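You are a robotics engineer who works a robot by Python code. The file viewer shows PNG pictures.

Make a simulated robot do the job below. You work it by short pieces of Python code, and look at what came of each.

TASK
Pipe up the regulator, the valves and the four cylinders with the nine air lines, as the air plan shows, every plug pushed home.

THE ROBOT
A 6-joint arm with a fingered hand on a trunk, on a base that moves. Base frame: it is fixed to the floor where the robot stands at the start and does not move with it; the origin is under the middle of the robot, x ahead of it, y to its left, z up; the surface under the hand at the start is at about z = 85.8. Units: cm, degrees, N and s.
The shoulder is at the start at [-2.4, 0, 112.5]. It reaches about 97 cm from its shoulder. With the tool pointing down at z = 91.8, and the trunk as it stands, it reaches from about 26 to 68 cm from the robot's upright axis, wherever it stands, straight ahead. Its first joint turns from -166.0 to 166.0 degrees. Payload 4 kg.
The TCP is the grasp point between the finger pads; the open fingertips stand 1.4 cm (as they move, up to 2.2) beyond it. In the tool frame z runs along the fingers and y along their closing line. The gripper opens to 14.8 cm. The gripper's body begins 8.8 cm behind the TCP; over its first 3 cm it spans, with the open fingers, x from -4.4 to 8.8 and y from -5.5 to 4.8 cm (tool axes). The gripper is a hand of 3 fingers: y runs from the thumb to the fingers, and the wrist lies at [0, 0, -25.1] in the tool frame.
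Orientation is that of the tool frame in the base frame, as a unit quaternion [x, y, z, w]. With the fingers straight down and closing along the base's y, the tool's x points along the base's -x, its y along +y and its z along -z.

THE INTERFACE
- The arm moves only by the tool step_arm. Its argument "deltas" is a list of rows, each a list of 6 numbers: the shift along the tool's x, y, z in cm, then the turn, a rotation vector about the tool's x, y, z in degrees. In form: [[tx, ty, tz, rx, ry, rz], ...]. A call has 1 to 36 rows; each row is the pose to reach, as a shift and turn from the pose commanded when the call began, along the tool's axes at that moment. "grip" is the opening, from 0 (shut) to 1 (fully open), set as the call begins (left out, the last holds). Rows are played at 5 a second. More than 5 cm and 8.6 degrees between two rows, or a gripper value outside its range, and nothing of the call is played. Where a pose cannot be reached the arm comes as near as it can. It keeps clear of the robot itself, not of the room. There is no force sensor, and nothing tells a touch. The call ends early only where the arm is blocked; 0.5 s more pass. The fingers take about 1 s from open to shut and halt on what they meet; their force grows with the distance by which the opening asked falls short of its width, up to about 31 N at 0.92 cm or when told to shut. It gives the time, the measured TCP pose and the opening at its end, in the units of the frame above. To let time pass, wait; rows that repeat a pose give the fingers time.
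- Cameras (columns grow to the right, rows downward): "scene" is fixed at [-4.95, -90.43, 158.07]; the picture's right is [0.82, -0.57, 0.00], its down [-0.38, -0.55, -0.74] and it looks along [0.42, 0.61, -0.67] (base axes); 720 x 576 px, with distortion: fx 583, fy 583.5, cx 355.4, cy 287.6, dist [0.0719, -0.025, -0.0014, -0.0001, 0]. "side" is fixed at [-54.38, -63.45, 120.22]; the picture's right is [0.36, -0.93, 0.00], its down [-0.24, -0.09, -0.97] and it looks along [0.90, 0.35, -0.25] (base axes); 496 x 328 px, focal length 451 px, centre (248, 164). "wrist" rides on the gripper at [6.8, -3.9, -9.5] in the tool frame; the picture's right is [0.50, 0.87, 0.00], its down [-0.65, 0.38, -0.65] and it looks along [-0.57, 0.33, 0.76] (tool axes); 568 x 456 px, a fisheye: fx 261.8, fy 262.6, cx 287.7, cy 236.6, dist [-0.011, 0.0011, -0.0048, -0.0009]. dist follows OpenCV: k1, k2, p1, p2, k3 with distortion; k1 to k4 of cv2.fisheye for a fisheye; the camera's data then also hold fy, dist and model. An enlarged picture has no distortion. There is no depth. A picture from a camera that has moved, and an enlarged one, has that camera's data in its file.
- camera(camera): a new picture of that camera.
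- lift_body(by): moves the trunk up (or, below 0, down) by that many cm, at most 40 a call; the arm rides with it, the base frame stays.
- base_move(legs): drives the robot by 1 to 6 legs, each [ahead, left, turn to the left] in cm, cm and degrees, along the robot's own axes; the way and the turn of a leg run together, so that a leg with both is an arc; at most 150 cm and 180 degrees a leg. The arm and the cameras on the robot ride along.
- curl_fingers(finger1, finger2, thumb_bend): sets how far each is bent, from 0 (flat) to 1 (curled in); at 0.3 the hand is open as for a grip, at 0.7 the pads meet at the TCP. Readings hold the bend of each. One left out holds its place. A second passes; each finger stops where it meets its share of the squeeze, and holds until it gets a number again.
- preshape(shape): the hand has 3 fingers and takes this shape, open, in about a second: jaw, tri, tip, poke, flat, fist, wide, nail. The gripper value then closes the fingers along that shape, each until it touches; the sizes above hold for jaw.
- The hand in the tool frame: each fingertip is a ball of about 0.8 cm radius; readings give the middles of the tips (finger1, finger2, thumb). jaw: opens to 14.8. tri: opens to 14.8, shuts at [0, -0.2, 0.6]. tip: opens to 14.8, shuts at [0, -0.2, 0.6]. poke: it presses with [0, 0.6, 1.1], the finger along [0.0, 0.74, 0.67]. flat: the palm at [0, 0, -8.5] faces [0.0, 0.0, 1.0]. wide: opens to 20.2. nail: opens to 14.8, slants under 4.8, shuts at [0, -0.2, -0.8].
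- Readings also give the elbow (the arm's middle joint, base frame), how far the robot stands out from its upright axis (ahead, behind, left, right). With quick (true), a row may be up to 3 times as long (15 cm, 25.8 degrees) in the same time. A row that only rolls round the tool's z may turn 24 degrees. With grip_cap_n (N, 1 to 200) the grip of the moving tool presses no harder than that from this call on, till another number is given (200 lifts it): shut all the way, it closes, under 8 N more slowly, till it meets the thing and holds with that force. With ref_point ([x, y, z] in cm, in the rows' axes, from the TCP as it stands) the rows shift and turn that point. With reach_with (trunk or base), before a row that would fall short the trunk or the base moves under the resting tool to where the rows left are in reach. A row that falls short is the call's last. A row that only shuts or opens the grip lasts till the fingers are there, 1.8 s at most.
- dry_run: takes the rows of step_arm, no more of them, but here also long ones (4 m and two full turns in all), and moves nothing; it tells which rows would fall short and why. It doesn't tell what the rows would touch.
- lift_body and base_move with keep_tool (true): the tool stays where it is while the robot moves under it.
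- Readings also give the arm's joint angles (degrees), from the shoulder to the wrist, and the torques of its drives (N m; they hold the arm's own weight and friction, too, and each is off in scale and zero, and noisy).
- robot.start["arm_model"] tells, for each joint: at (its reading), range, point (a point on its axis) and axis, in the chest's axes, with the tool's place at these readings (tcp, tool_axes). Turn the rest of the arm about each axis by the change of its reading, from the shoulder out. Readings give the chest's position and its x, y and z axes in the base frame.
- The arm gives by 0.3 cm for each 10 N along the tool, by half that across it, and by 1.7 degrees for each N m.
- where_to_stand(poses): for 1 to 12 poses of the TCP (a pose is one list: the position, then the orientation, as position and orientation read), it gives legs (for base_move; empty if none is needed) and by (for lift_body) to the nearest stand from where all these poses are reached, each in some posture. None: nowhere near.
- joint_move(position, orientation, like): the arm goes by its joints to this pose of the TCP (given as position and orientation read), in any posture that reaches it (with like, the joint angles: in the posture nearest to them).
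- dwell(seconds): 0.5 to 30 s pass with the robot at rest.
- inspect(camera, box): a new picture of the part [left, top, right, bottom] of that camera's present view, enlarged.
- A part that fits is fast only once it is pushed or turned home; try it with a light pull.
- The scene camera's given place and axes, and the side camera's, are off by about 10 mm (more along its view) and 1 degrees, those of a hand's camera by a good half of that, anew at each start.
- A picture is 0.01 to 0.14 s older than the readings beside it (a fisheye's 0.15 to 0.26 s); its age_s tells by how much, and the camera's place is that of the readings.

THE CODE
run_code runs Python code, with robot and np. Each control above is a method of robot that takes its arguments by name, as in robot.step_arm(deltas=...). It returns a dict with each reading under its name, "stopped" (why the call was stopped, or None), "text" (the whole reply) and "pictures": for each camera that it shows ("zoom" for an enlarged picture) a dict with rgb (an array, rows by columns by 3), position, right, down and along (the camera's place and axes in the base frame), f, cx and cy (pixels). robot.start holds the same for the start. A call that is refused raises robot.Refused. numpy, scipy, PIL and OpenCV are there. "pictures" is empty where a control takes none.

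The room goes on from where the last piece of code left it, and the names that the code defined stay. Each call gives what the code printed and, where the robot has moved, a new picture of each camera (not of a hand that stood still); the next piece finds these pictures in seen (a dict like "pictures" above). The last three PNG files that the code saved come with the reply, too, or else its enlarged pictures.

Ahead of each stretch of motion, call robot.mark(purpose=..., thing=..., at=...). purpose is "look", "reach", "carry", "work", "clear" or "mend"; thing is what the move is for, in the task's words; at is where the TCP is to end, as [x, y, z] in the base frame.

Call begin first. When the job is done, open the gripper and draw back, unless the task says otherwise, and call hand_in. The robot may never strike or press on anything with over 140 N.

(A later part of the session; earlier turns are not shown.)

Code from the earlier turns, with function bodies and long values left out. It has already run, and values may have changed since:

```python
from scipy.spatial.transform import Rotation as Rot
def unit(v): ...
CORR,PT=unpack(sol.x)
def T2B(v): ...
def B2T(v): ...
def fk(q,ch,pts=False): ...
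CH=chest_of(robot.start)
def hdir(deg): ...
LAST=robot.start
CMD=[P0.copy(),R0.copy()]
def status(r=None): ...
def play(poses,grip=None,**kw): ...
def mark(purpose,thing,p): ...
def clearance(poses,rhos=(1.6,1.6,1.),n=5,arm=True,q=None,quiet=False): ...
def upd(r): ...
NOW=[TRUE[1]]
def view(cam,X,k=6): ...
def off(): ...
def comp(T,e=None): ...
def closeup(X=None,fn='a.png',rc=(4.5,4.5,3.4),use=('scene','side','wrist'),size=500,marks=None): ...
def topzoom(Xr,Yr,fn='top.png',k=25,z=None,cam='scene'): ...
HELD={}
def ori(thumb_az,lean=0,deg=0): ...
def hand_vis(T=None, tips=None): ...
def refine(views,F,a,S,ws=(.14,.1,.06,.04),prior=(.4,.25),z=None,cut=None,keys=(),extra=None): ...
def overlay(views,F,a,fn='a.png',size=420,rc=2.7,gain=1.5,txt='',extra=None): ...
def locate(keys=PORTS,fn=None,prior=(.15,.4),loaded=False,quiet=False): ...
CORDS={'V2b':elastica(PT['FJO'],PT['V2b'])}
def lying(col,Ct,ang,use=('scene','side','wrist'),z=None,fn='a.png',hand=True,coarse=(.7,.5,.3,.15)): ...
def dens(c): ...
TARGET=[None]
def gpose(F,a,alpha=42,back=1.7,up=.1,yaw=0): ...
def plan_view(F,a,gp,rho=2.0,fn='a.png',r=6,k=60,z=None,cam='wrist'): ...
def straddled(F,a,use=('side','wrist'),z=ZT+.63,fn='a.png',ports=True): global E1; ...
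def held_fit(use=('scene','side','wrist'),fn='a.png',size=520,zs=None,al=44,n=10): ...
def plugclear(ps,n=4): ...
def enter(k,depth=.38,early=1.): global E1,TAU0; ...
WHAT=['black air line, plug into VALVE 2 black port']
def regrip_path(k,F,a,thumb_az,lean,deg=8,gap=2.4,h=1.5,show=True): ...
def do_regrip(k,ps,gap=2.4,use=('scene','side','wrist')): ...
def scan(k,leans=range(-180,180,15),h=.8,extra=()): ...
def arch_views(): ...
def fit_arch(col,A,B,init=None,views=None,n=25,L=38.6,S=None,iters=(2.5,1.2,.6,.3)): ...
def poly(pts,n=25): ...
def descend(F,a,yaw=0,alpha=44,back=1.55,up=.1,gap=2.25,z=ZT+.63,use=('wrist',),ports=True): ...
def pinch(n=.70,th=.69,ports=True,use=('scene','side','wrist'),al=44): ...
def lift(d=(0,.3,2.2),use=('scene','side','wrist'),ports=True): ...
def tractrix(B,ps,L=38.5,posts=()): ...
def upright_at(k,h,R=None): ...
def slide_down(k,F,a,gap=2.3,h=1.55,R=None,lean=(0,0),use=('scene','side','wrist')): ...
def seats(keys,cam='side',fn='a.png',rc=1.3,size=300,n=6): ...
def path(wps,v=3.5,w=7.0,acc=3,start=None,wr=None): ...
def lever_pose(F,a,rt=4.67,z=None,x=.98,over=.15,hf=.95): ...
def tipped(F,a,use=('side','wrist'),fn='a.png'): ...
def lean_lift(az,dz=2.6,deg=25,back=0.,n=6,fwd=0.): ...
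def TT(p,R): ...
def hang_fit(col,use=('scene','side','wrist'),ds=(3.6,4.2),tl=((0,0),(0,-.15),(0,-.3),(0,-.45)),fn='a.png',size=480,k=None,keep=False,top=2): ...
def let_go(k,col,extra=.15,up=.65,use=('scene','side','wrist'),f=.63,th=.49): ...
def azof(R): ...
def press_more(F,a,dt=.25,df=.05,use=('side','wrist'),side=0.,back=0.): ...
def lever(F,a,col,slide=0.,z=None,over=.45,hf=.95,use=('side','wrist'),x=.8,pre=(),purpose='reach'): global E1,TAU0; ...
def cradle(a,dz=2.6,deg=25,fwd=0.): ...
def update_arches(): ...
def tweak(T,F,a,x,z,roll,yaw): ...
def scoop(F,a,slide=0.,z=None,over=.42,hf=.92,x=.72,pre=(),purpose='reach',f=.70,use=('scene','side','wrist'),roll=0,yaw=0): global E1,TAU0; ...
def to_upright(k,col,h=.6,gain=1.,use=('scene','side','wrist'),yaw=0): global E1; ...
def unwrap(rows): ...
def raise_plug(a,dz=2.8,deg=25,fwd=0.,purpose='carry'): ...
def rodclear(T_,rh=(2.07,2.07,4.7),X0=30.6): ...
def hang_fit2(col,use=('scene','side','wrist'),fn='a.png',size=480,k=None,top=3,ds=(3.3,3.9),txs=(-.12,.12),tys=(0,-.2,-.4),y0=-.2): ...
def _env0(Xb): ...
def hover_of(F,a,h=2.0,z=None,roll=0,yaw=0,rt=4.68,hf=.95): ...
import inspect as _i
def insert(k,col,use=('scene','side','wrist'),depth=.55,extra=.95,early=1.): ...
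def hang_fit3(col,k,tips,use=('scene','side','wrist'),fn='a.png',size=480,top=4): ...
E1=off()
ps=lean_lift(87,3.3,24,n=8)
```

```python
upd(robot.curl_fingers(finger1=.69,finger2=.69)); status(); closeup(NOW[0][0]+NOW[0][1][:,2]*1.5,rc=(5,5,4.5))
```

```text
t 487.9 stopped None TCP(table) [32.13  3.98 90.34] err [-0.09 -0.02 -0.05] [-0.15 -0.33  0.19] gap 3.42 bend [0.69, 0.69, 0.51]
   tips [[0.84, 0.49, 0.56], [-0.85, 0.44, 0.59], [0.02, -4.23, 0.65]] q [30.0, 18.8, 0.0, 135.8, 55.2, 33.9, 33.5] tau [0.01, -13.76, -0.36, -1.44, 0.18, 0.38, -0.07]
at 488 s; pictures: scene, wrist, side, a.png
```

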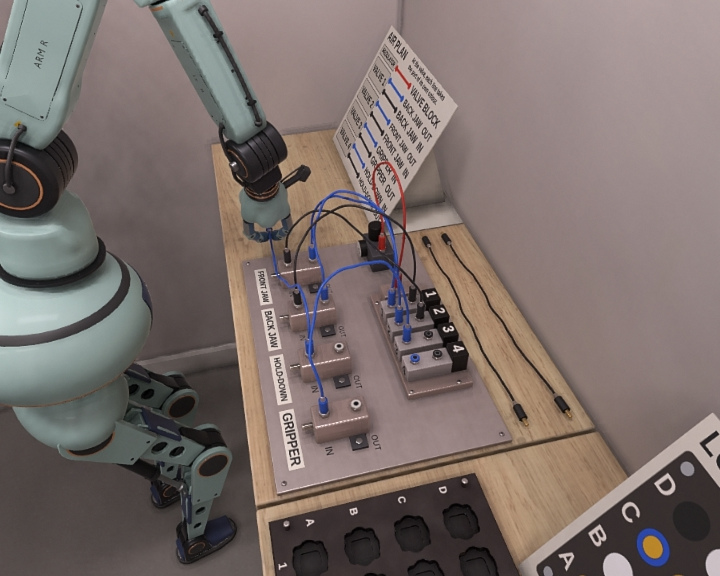

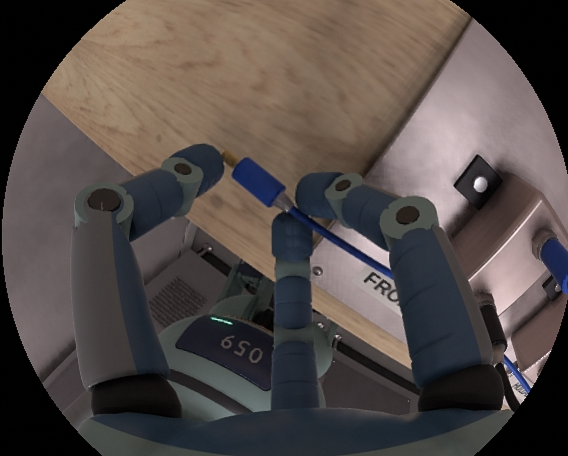

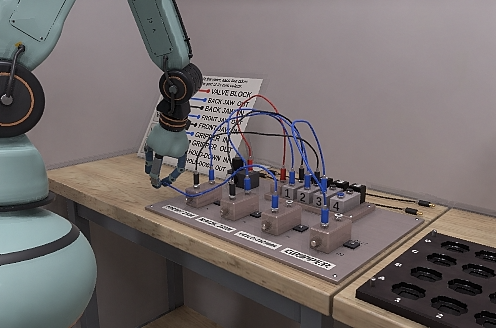

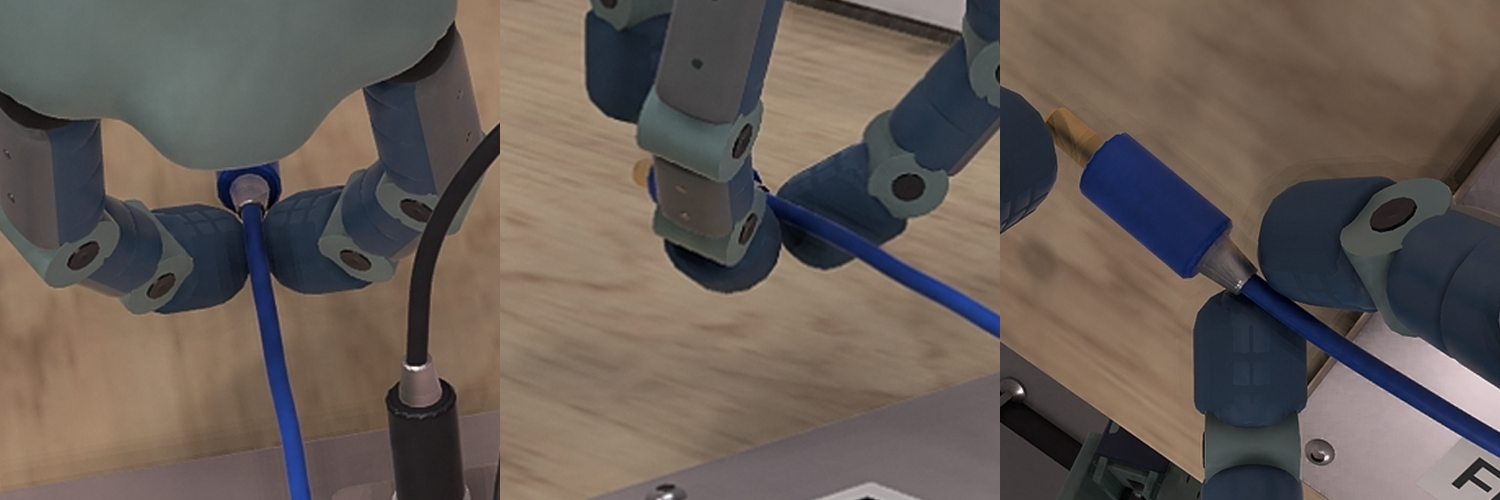

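```python
T=NOW[0]; C=T[0]+T[1]@np.array([0,-1.8,1.2]); views=[(c,view(c,C,6 if c!='wrist' else 3.6)) for c in ('scene','side','wrist')]; S=hand_vis(); rs=[]
def extra(F1,a1):
    q=(F1-a1*3.7-T[0])@T[1]; return (q[[0,2]]-[0,.1])/.15
for pit in (18,26,34):
    for d in (3.5,3.9):
        a0=np.array([0,-np.cos(np.radians(pit)),np.sin(np.radians(pit))]); F1,a1,inf=refine(views,T[0]+T[1]@(np.array([0,.45,.1])+a0*d),T[1]@a0,S,ws=(.25,.15,.08,.05),extra=extra); rs.append((inf['score'],F1,a1))
rs.sort(key=lambda t:-t[0])
for s_,F1,a1 in rs[:4]: print('%.0f'%s_,((F1-T[0])@T[1]).round(2),(a1@T[1]).round(2),'rel pitch %.0f'%np.degrees(np.arcsin((a1@T[1])[2])))
overlay(views,rs[0][1],rs[0][2],'a.png',500,rc=4)
```

```text
106 [ 0.11 -2.94  1.79] [-0.01 -0.87  0.5 ] rel pitch 30
106 [ 0.12 -2.94  1.79] [-0.01 -0.86  0.5 ] rel pitch 30
105 [ 0.11 -2.94  1.79] [-0.01 -0.87  0.5 ] rel pitch 30
67 [ 0.24 -3.02  1.53] [ 0.09 -0.94  0.32] rel pitch 19
at 488 s; pictures: a.png
```

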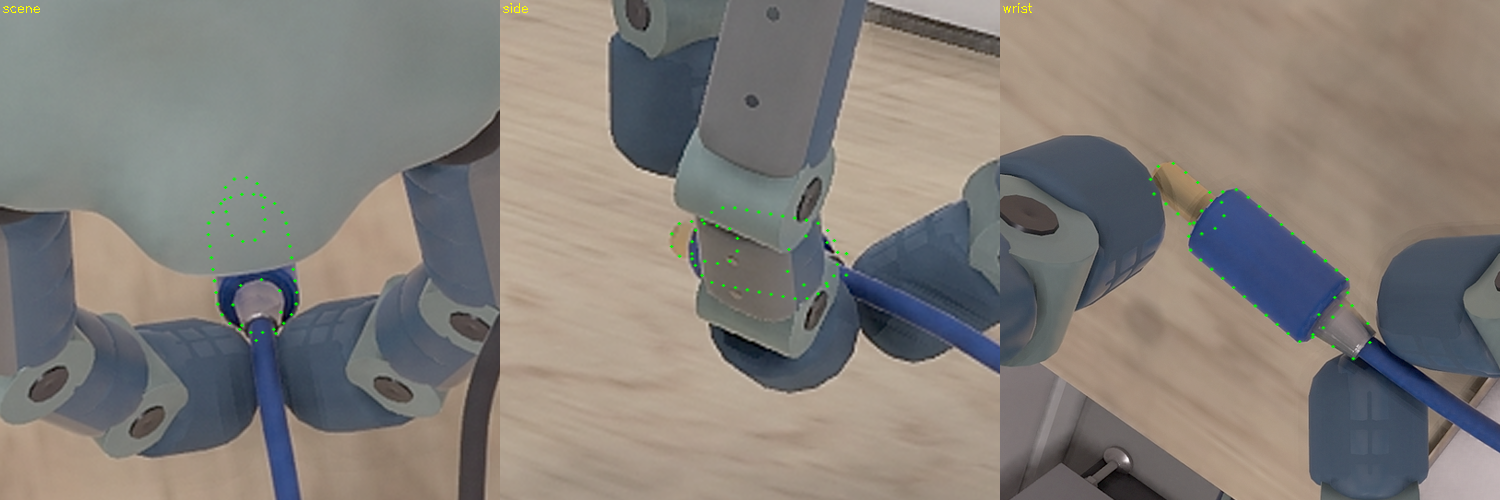

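```python
upd(robot.curl_fingers(thumb_bend=.695)); status(); closeup(NOW[0][0]+NOW[0][1][:,2]*1.5,rc=(5,5,4.5),fn='b.png'); F,a=hang_fit2('b',ds=(3.3,3.8),tys=(-.1,-.3,-.5,-.8))
```

```text
t 489.2 stopped None TCP(table) [32.13  3.98 90.34] err [-0.09 -0.02 -0.05] [-0.15 -0.33  0.19] gap 0.27 bend [0.69, 0.69, 0.69]
   tips [[0.84, 0.49, 0.56], [-0.85, 0.44, 0.59], [0.02, -1.02, 0.61]] q [30.0, 18.8, 0.0, 135.8, 55.2, 33.9, 33.5] tau [-0.16, -13.69, -0.23, -1.64, 0.19, 0.32, -0.02]
  79 [7, 4, 0, 26, 23, 0, 19, 13, 0] tip [31.73  6.66 86.18] axis [-0.102  0.551 -0.828] F [-0.31 -0.64  3.69] [-0.13 -0.17  0.98]
  78 [6, 5, 0, 26, 23, 0, 19, 13, 0] tip [31.73  6.66 86.18] axis [-0.101  0.551 -0.828] F [-0.31 -0.64  3.69] [-0.13 -0.17  0.98]
  62 [7, 2, 0, 24, 25, 0, 21, 7, 0] tip [31.62  6.49 86.18] axis [-0.191  0.454 -0.87 ] F [-0.32 -0.61  3.62] [-0.21 -0.06  0.98]
at 489 s; pictures: scene, wrist, side, b.png, a.png
```

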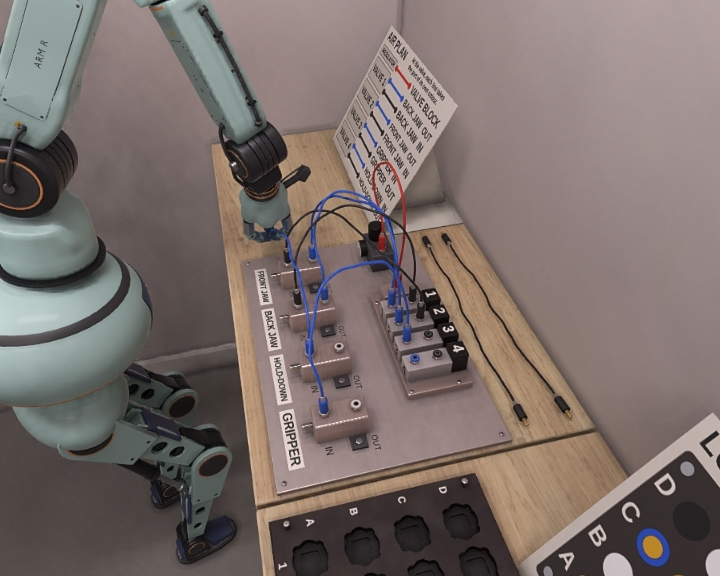

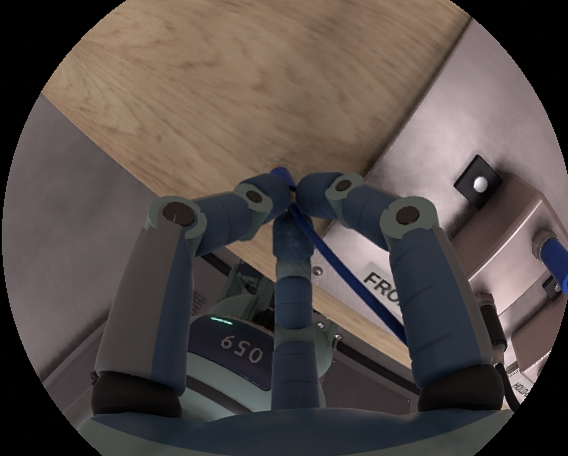

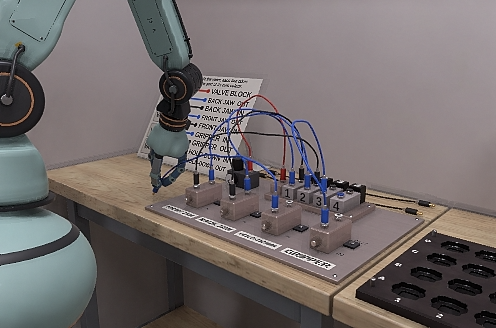

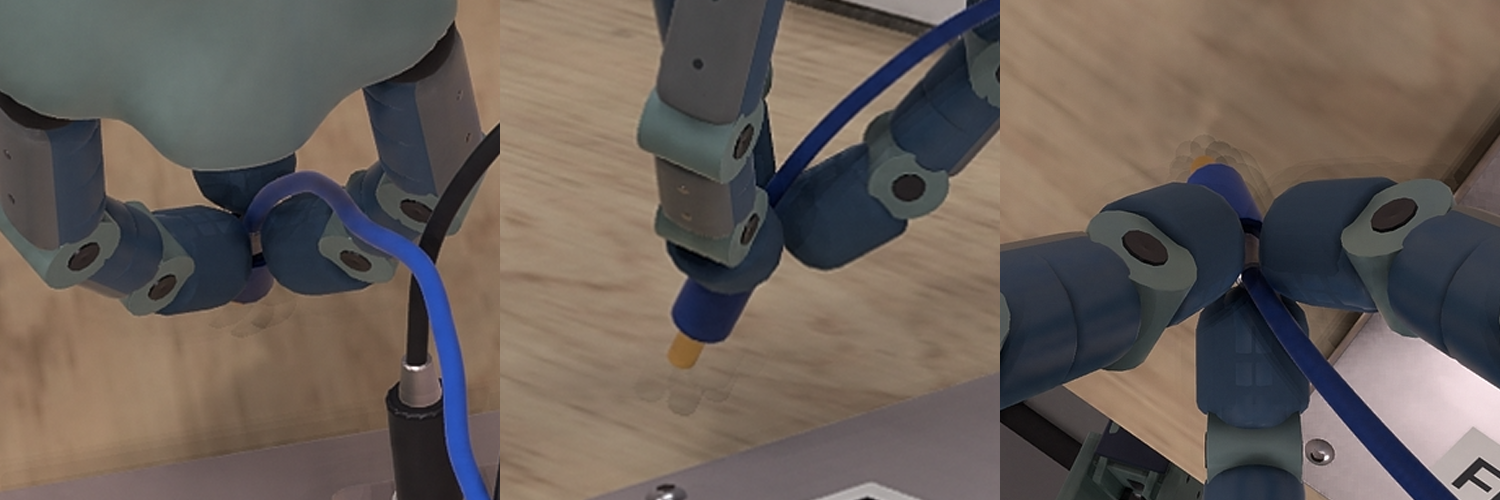

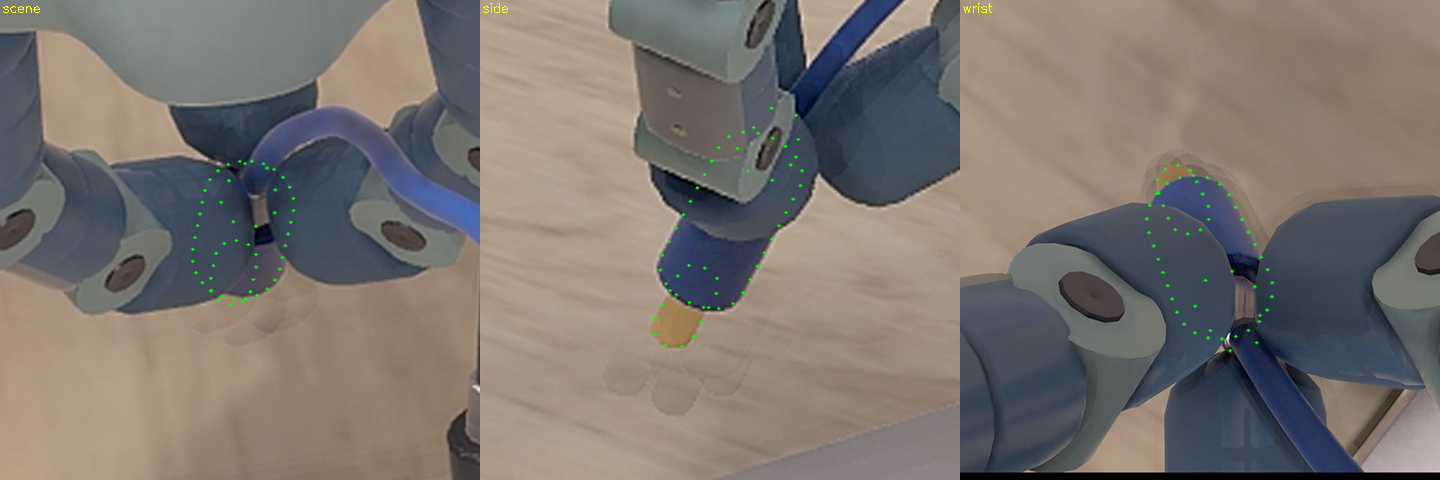

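```python
HELD['F'],HELD['a']=np.array([0,-.7,3.75]),unit(np.array([0,-.2,1]))
for az in (-20,-10,0,15):
    T=upright_at('V4b',-1.1,ori(az)); q0=np.array([53,45,0,65,0,70,np.clip(200.7-az-53,-170,170)])
    b,q=clearance([T],(.9,.9,.9),q=q0,quiet=True); print(az,sorted([(v[0],k,v[1]) for k,v in b.items()])[:4],q.round(0))
H=comp(upright_at('V4b',1.1,ori(-8)),(T2B([.1,.12,-.03])-T2B([0,0,0]),np.eye(3))); print(B2T(H[0]).round(2))
wps=[TT((31.6,2,96),ori(87,-93,15)),TT((31.5,-2.5,105),ori(83,-93,4)),TT((35,-11,112.5),ori(66,60,0)),TT((42,-22,114.5),ori(35,35,4)),TT((48.5,-32,112.5),ori(5,0,8)),TT((50.2,-34.6,104),ori(-6,-8,11)),H]
ps=path(wps,v=2.9,w=6,acc=3); clearance(ps,(.9,.9,.9),n=7); plugclear(ps)
print([round(float(np.linalg.norm(p-PT['HDI']-[0,0,3.2])),1) for p,_ in ps])
```

```text
-20 [(0.35, 'cordV3b', 'f1_8'), (0.96, 'plugV3b', 'f1_4'), (2.34, 'portV4b', 'f2_0'), (2.96, 'portV4k', 'f2_0')] [ 54.  52.   0.  58.   4.  77. 166.]
-10 [(0.31, 'cordV3b', 'f1_8'), (1.12, 'plugV3b', 'f1_4'), (2.34, 'portV4b', 'f2_0'), (2.94, 'portV4k', 'f2_0')] [ 53.  51.   0.  59.   2.  76. 157.]
0 [(0.61, 'cordV3b', 'f1_9'), (1.4, 'plugV3b', 'f1_4'), (2.34, 'portV4b', 'f2_0'), (2.93, 'portV4k', 'f2_0')] [ 52.  50.   0.  61.   0.  74. 149.]
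15 [(1.26, 'cordV3b', 'f1_9'), (1.94, 'plugV3b', 'f1_3'), (2.34, 'portV4b', 'f2_0'), (2.95, 'portV4k', 'f2_0')] [ 51.  49.   0.  63.  -2.  71. 135.]
[ 49.44 -34.05  97.18]
29 rows; clear: [(0.96, 'cordV3b', 'f1_8', 28), (2.66, 'cordV2k', 'palm', 0), (2.83, 'plugV3b', 'f1_2', 28), (3.68, 'board', 'f0_0', 0), (4.05, 'cordV2b', 'palm', 0), (4.16, 'plugFJI', 'palm', 0), (4.19, 'table', 'f1_0', 0)]
   ik err 0.00 qmin [28. -6.  0. 49.  1. 34. 36.] qmax [ 54.  49.   0. 136.  53.  91. 155.] max step 11.0 end [ 53.  49.   0.  58.   1.  78. 155.]
   plug: [(1.22, 'portV4b'), (1.64, 'table'), (2.07, 'valves'), (3.17, 'portV4k')]
[32.8, 32.3, 31.5, 30.6, 29.8, 29.2, 28.6, 28.0, 27.3, 26.7, 25.9, 25.0, 24.2, 23.6, 23.2, 22.9, 22.8, 22.7, 22.8, 23.1, 23.4, 23.4, 22.3, 21.0, 19.7, 18.3, 17.2, 16.6, 16.4]
at 489 s; pictures: none, as the robot has not moved
```

```python
mark('carry',WHAT[0],H[0]); play(ps+ps[-1:]*2,grip=0,grip_cap_n=7.5); status(); E1=off(); NOW[0]=(CMD[0]+E1[0],E1[1]@CMD[1]); TARGET[0]='V4b'; locate(); F,a=hang_fit2('b',k='V4b',ds=(3.1,3.6))
```

```text
t 495.5 stopped None TCP(table) [ 49.54 -34.02  97.1 ] err [ 0.1   0.03 -0.08] [-0.05 -0.08  0.25] gap 0.0 bend [0.69, 0.69, 0.7]
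   tips [[0.81, 0.43, 0.66], [-0.86, 0.37, 0.7], [0.03, -0.86, 0.57]] q [53.0, 49.4, 0.0, 58.4, 1.5, 77.9, 155.1] tau [1.45, -24.88, -0.05, -5.12, -0.1, 0.11, 0.0]
   target hole 0.70 [289.9 290.2] [289.4 290.2]
located by 4 ports: true-cmd [ 0.04  0.2  -0.  ] [-0.13 -0.16  0.17] res 0.7
  145 [24, 21, 0, 58, 32, 1, 17, 11, 0] tip [-1.05  0.34  0.95] axis [-0.216  0.054 -0.975] F [-0.09  0.02  4.1 ] [-0.03  0.03  1.  ]
  144 [24, 21, 0, 58, 32, 1, 17, 11, 0] tip [-1.04  0.34  0.95] axis [-0.208  0.055 -0.976] F [-0.09  0.02  4.1 ] [-0.03  0.02  1.  ]
  140 [24, 21, 0, 58, 32, 1, 16, 12, 0] tip [-1.04  0.33  0.95] axis [-0.206  0.054 -0.977] F [-0.09  0.02  4.1 ] [-0.03  0.02  1.  ]
at 496 s; pictures: scene, wrist, side, a.png
```

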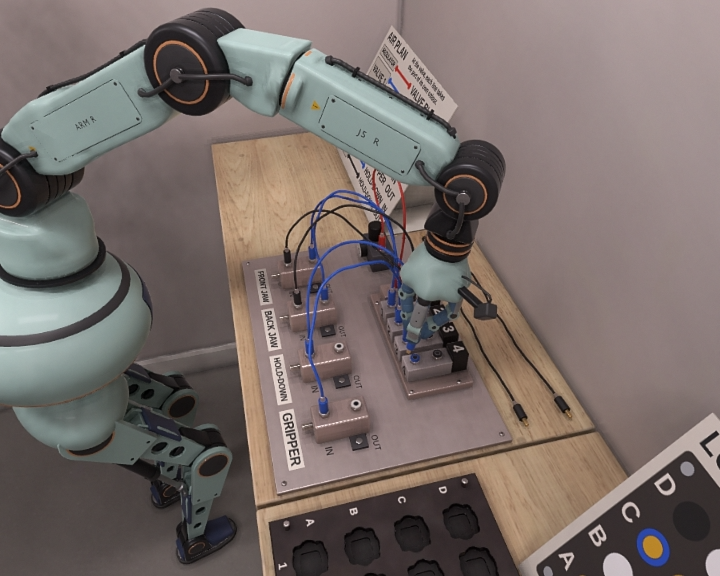

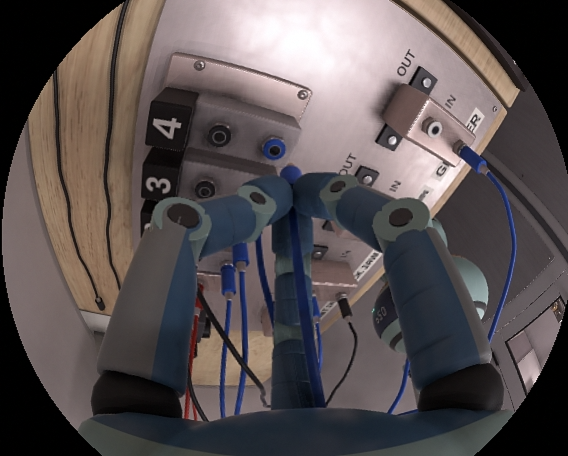

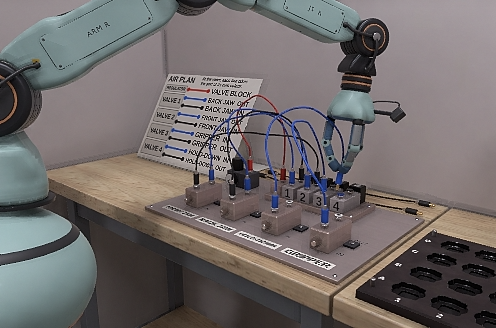

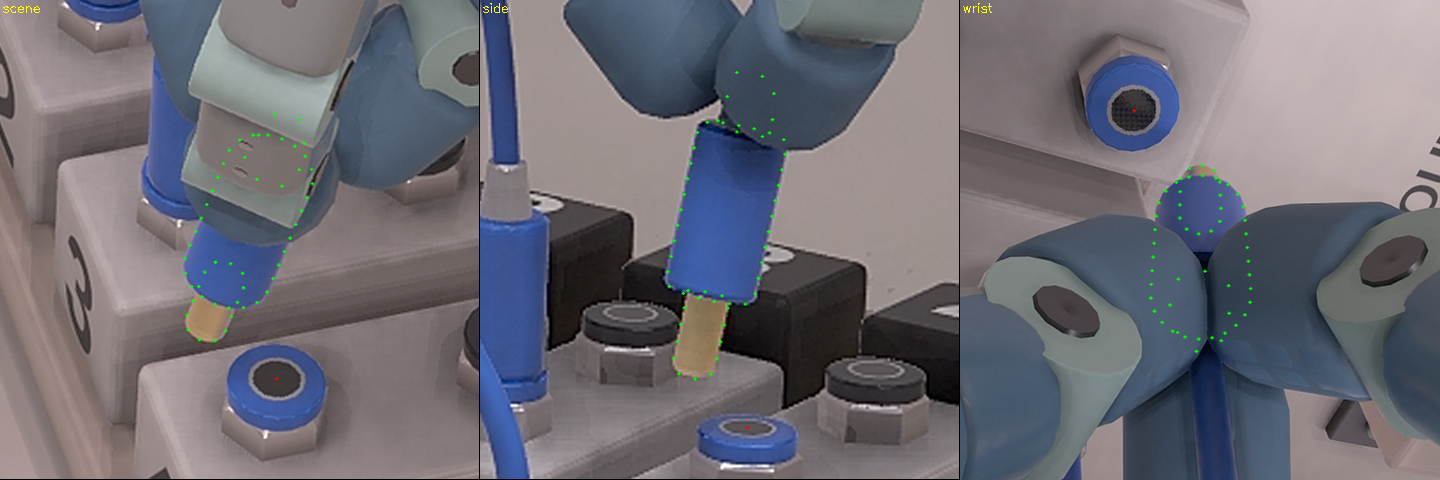

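```python
F,a=to_upright('V4b','b',h=.55,gain=1.0,yaw=10); print(LAST['fingertips'])
```

```text
5 rows; clear: [(0.95, 'cordV3b', 'f1_8', 0), (2.69, 'plugV3b', 'f1_2', 4), (4.42, 'portV4b', 'f1_0', 4), (4.85, 'portV4k', 'f2_0', 4)]
   ik err 0.00 qmin [ 53.  40.   0.  60.   2.  57. 141.] qmax [ 55.  48.   0.  77.   7.  76. 154.] max step 7.0 end [ 55.  40.   0.  77.   7.  57. 141.]
   target hole 0.70 [284.5 298.8] 
located by 4 ports: true-cmd [ 0.07  0.24 -0.04] [-0.18 -0.21  0.21] res 0.9
  124 [19, 19, 0, 56, 30, 1, 16, 11, 0] tip [-0.01  0.05  0.49] axis [-0.012  0.001 -1.   ] F [-0.11  0.07  4.12] [-0.03  0.04  1.  ]
  124 [19, 19, 0, 56, 30, 1, 16, 11, 0] tip [-0.01  0.05  0.49] axis [-0.011  0.001 -1.   ] F [-0.11  0.07  4.12] [-0.03  0.04  1.  ]
[[0.81, 0.43, 0.66], [-0.86, 0.37, 0.7], [0.03, -0.86, 0.57]]
at 497 s; pictures: scene, wrist, side, a.png
```

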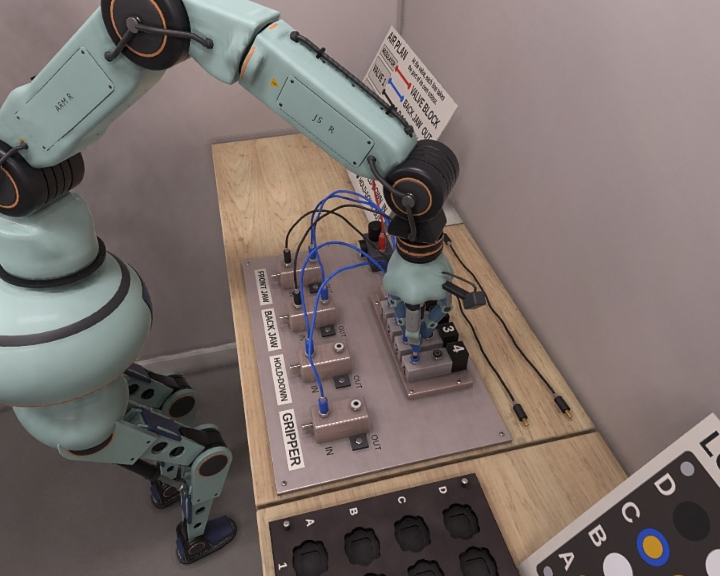

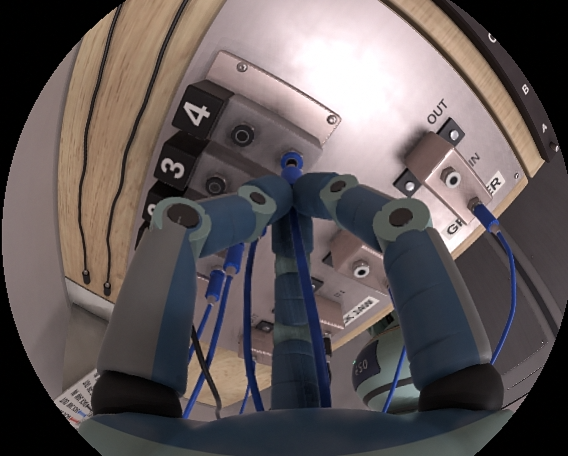

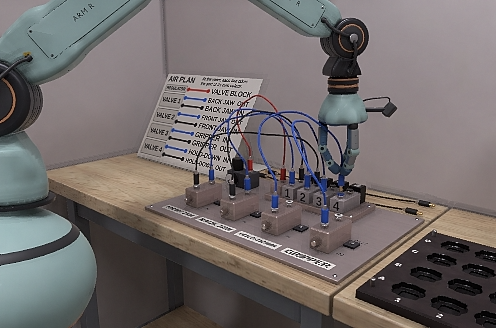

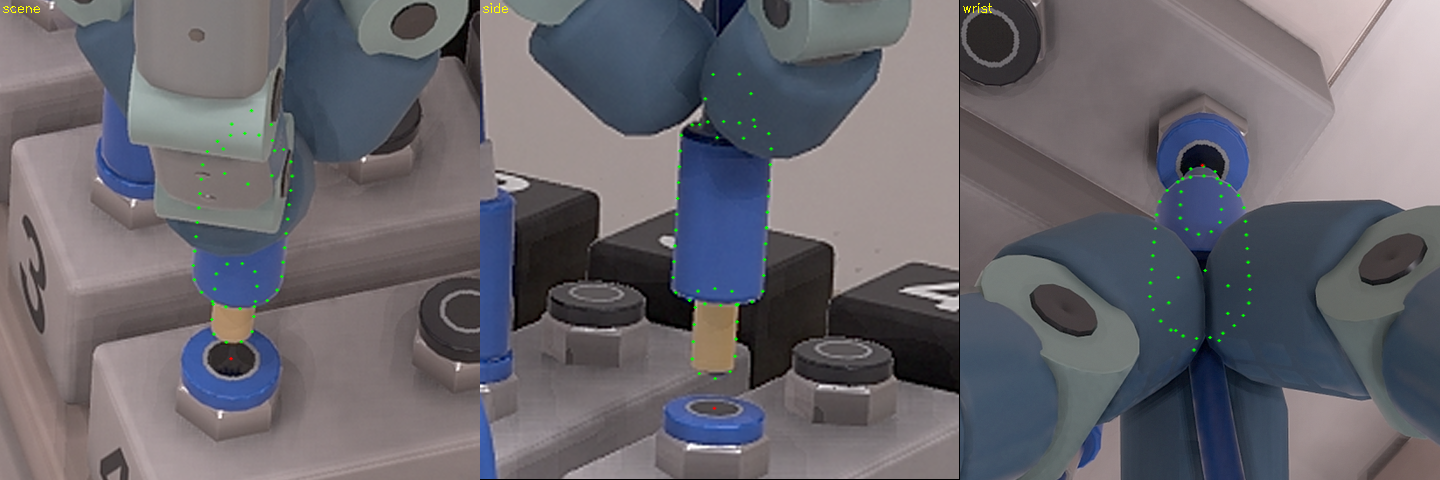

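```python
F,a=insert('V4b','b',extra=.95,early=0.)
```

```text
tips [[0.81, 0.43, 0.66], [-0.86, 0.37, 0.7], [0.03, -0.86, 0.57]] force [-0.2  0.2  3.6]
  81 [18, 4, 0, 52, 14, 0, 16, 0, 0] tip-port [-0.06 -0.04 -0.34] axis [-0.043 -0.006 -0.999]
  80 [19, 5, 0, 51, 14, 0, 16, 0, 0] tip-port [-0.18 -0.12 -0.34] axis [-0.124 -0.059 -0.991]
  79 [17, 5, 0, 51, 14, 0, 16, 0, 0] tip-port [-0.16 -0.08 -0.34] axis [-0.104 -0.039 -0.994]
t 500.9 stopped None TCP(table) [ 49.48 -34.05  94.77] err [0.1  0.11 0.72] [-0.14 -0.24  0.21] gap 0.01 bend [0.7, 0.7, 0.69]
   tips [[0.63, 0.35, 0.66], [-0.65, 0.38, 0.61], [-0.04, -0.82, 0.61]] q [54.7, 41.9, 0.0, 77.1, 7.4, 54.6, 140.4] tau [1.2, -12.55, -0.44, -0.66, -0.22, -0.18, -0.06]
push [-0.1  1.5 16.1]
V4b face - port [ 0.   -0.04 -0.12] axis [-0.043 -0.038 -0.998] [18, 0, 0, 47, 0, 0, 14, 0, 0] score 56
at 501 s; pictures: scene, wrist, side, b.png, a.png
```

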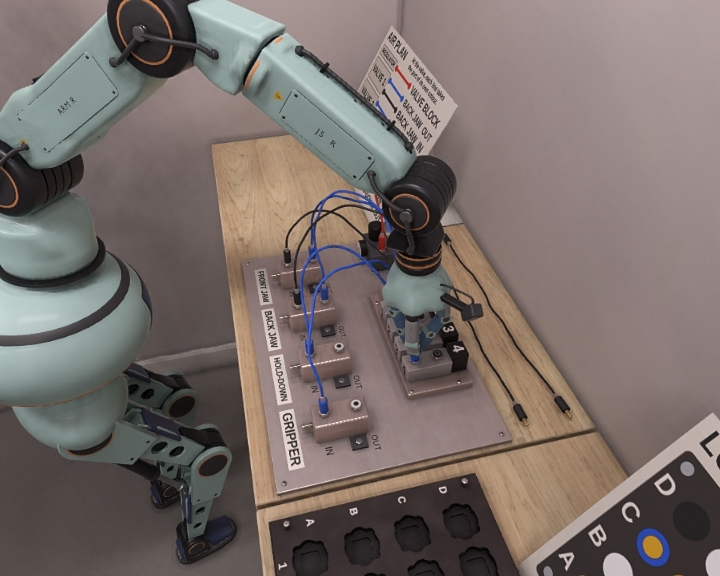

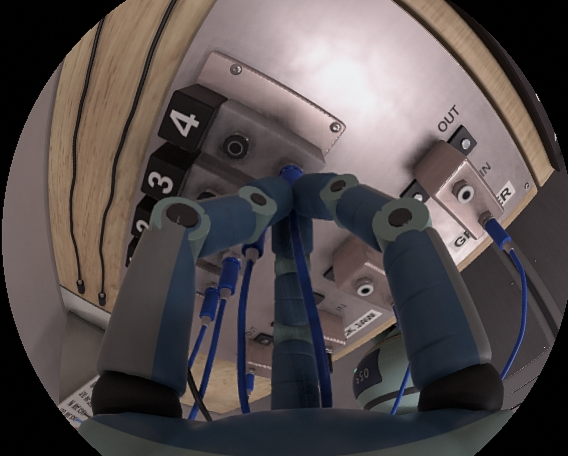

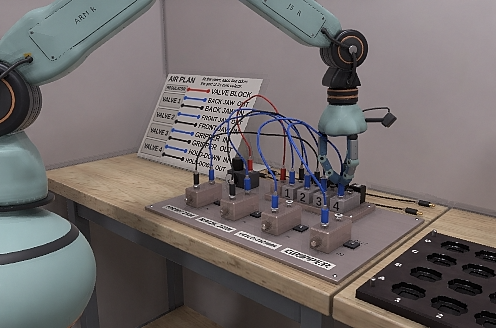

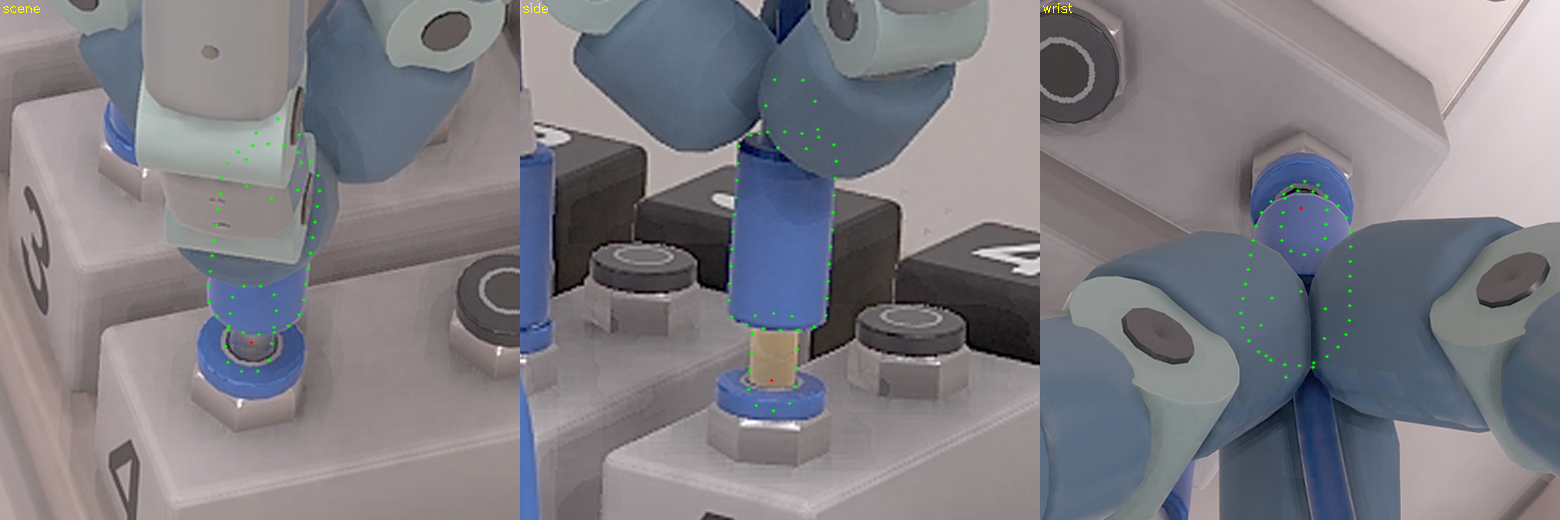

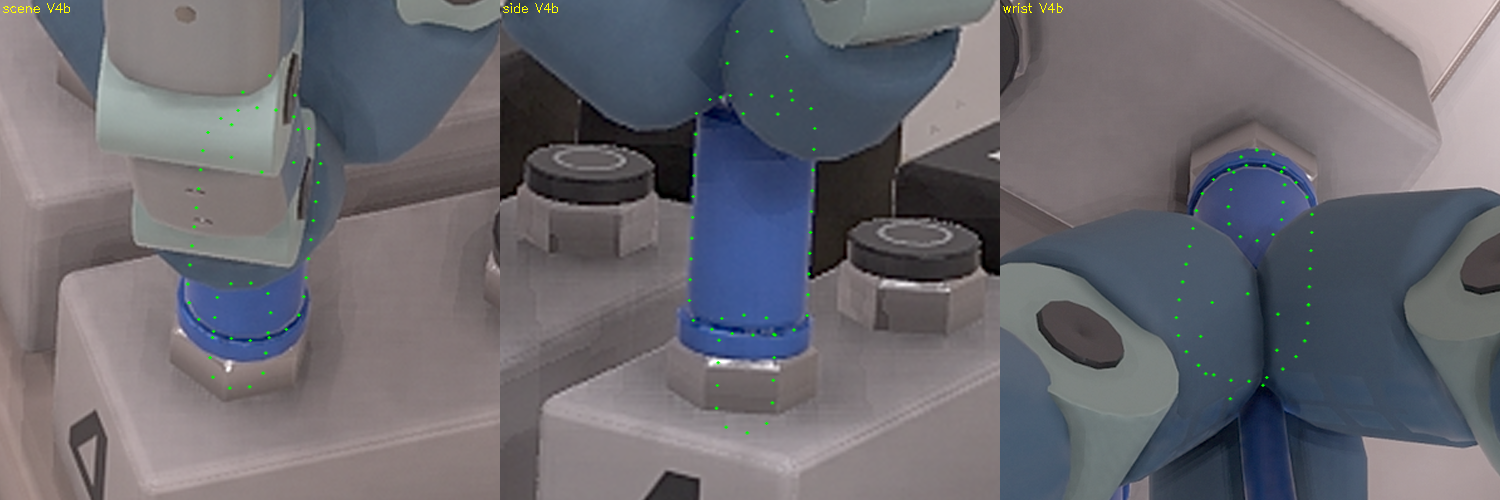

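```python
F,a=let_go('V4b','b',extra=.15,up=.82); status()
```

```text
[[1.91, 1.0, 0.61], [-1.98, 1.16, 0.56], [-0.02, -4.64, 0.59]]
V4b face - port [ 0.03 -0.04 -0.07] axis [ 0.004 -0.022 -1.   ] [14, 0, 0, 53, 0, 11, 62, 0, 1] score 96
t 503.2 stopped None TCP(table) [ 49.38 -34.33  94.9 ] err [-0.   -0.16  0.03] [0.05 0.05 0.3 ] gap 4.48 bend [0.63, 0.63, 0.49]
   tips [[1.91, 1.0, 0.61], [-1.98, 1.16, 0.56], [-0.02, -4.64, 0.59]] q [54.9, 41.8, 0.0, 77.1, 7.3, 54.9, 140.4] tau [1.89, -22.83, -0.37, -4.82, 0.06, -0.13, -0.04]
at 503 s; pictures: scene, wrist, side, a.png
```

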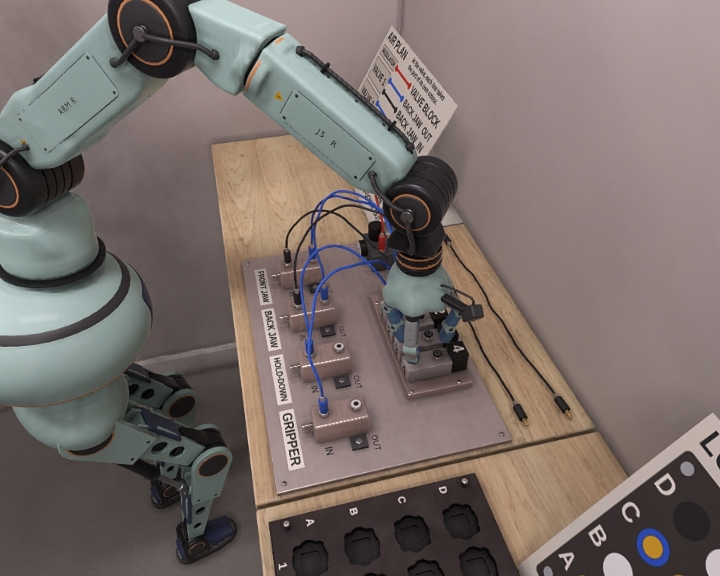

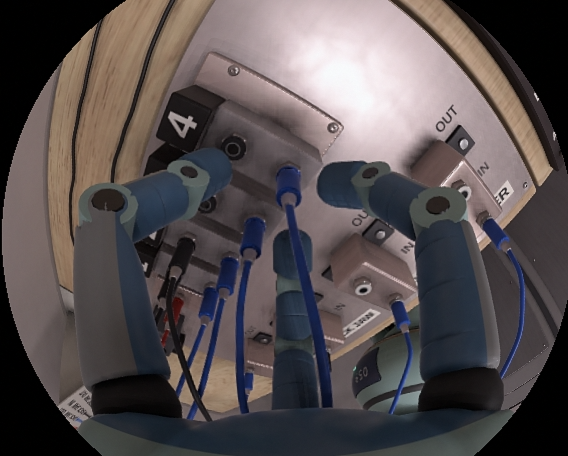

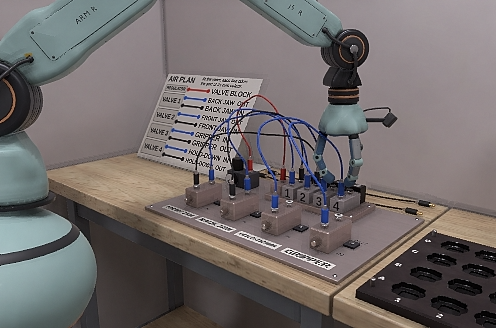

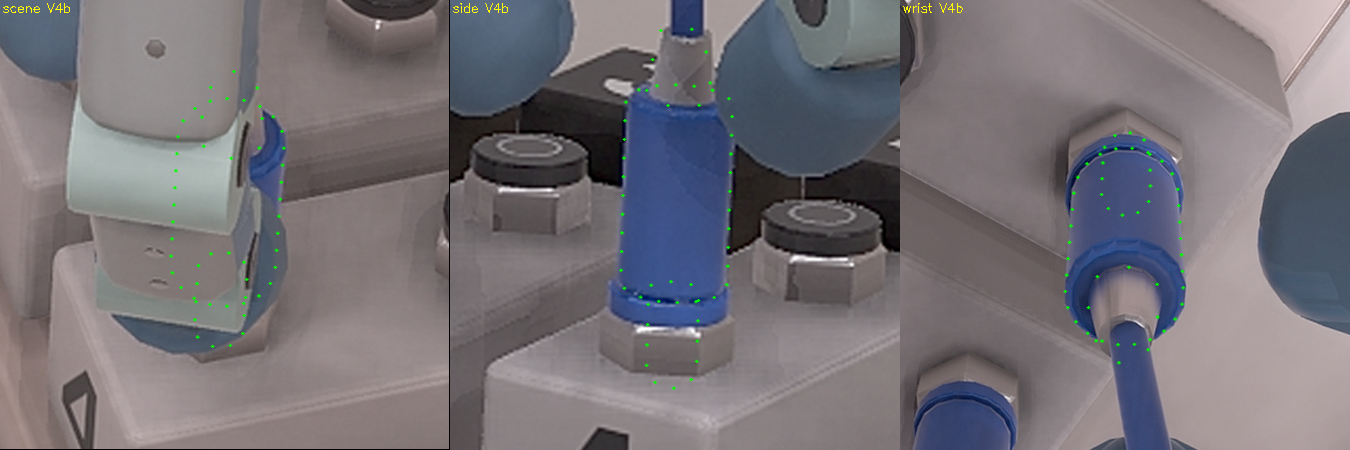

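```python
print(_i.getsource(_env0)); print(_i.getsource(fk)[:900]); print(CH); print({k:LAST[k] for k in LAST if k not in('text','pictures')})
topzoom((44,78),(-56,14),k=16)
```

```text
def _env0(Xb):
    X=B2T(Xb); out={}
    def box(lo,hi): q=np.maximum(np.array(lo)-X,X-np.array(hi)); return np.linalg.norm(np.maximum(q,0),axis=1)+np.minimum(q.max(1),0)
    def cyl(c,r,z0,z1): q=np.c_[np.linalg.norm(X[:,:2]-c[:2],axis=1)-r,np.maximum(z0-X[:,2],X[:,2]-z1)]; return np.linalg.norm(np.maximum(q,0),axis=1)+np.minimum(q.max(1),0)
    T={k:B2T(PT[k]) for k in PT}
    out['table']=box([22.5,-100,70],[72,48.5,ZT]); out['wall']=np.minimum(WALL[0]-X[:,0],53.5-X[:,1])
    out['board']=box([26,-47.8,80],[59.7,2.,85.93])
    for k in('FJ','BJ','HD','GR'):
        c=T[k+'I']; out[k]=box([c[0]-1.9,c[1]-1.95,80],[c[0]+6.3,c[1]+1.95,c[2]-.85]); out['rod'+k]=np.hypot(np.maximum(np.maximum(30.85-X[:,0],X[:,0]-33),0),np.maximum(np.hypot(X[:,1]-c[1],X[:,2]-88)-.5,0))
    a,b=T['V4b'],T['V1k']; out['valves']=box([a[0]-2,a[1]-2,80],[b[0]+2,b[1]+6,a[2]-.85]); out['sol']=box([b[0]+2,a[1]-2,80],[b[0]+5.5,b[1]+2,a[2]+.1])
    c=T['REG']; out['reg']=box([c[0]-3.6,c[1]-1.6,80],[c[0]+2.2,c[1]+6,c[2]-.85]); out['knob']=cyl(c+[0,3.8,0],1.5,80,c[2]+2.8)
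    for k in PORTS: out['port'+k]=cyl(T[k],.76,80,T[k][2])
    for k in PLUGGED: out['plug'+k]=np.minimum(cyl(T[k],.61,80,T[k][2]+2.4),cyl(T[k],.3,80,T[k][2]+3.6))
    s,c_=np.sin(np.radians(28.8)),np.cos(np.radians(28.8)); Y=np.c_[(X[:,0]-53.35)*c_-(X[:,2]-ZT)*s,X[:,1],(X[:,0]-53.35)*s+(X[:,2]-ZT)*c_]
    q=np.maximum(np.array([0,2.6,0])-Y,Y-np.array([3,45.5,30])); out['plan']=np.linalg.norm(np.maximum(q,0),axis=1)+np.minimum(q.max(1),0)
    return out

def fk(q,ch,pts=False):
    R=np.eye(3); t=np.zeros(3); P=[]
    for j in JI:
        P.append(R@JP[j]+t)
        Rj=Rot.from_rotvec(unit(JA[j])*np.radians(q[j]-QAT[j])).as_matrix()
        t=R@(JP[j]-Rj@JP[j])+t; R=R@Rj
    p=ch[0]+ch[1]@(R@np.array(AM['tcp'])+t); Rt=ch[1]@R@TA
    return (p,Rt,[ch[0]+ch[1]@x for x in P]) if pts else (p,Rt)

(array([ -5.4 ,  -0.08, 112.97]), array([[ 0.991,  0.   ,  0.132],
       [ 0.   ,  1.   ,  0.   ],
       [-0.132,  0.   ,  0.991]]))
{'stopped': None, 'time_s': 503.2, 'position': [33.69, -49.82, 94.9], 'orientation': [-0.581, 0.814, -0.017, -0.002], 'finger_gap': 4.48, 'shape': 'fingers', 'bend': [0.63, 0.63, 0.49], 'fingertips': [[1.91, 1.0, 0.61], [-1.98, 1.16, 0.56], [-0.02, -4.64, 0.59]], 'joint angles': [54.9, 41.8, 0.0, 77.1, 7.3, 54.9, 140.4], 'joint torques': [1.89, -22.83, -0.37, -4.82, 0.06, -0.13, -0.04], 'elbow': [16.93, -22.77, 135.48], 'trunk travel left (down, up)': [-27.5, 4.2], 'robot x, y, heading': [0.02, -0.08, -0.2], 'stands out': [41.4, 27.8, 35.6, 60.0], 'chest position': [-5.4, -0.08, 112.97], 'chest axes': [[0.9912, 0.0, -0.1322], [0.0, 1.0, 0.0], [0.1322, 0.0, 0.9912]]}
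at 503 s; pictures: top.png
```

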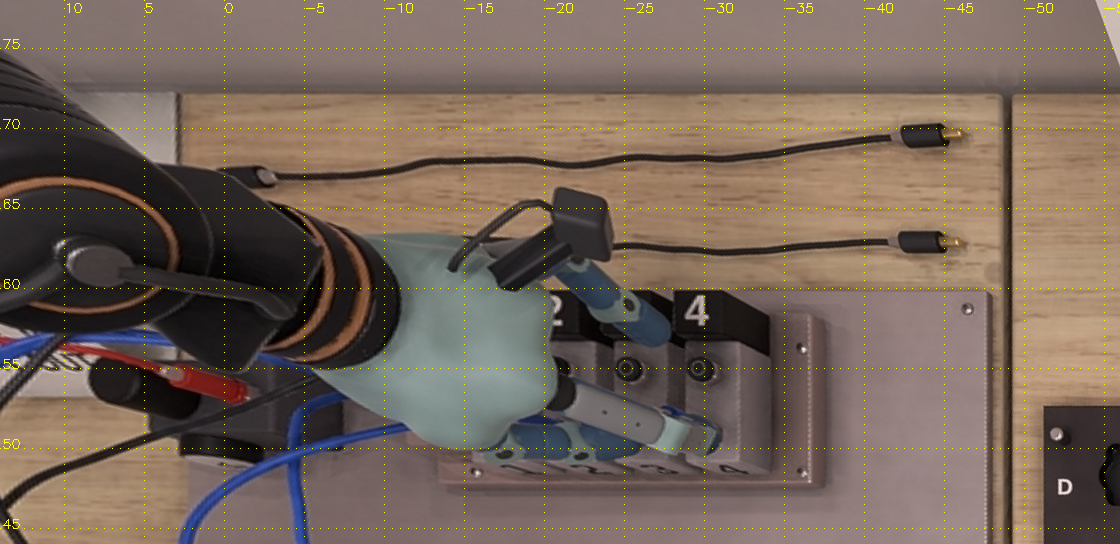

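```python
F8,a8=lying('k',(62.9,-43.7),-90,use=('scene','side'),hand=False,coarse=(.4,.3,.15),fn='a.png')
F9,a9=lying('k',(69.6,-43.8),-88,use=('scene','side'),hand=False,coarse=(.4,.3,.15),fn='b.png')
def PQ(T): return [float(x) for x in T[0]]+[float(x) for x in Rot.from_matrix(T[1]).as_quat()]
T8=hover_of(F8,a8,h=-.35); T8n=hover_of(T2B([63,.7,85.74]),hdir(90),h=-.35)
for ro in (-16,16): T=hover_of(F9,a9,h=-.35,roll=ro,hf=1.15); print(ro,B2T(T[0]).round(1),B2T(T[1][:,2]).round(2))
print(robot.where_to_stand(poses=[PQ(T8)])['text'])
print(robot.where_to_stand(poses=[PQ(T8),PQ(T8n)])['text'])
```

```text
front [ 62.89 -44.88  85.77] dir -90.0 [62, 27, 8, 62, 30, 9] score 182
front [ 69.61 -45.03  85.76] dir -86.5 [62, 29, 10, 63, 31, 11] score 182
-16 [ 69.5 -41.1  86.8] [-0.28 -0.01 -0.96]
16 [ 69.2 -41.1  86.8] [ 0.27  0.02 -0.96]
legs: [[7.5, -15.0, 0.0]]
by: 0.0
legs: [[7.5, -15.0, 0.0]]
by: 0.0
at 503 s; pictures: scene, wrist, side, a.png, b.png
```

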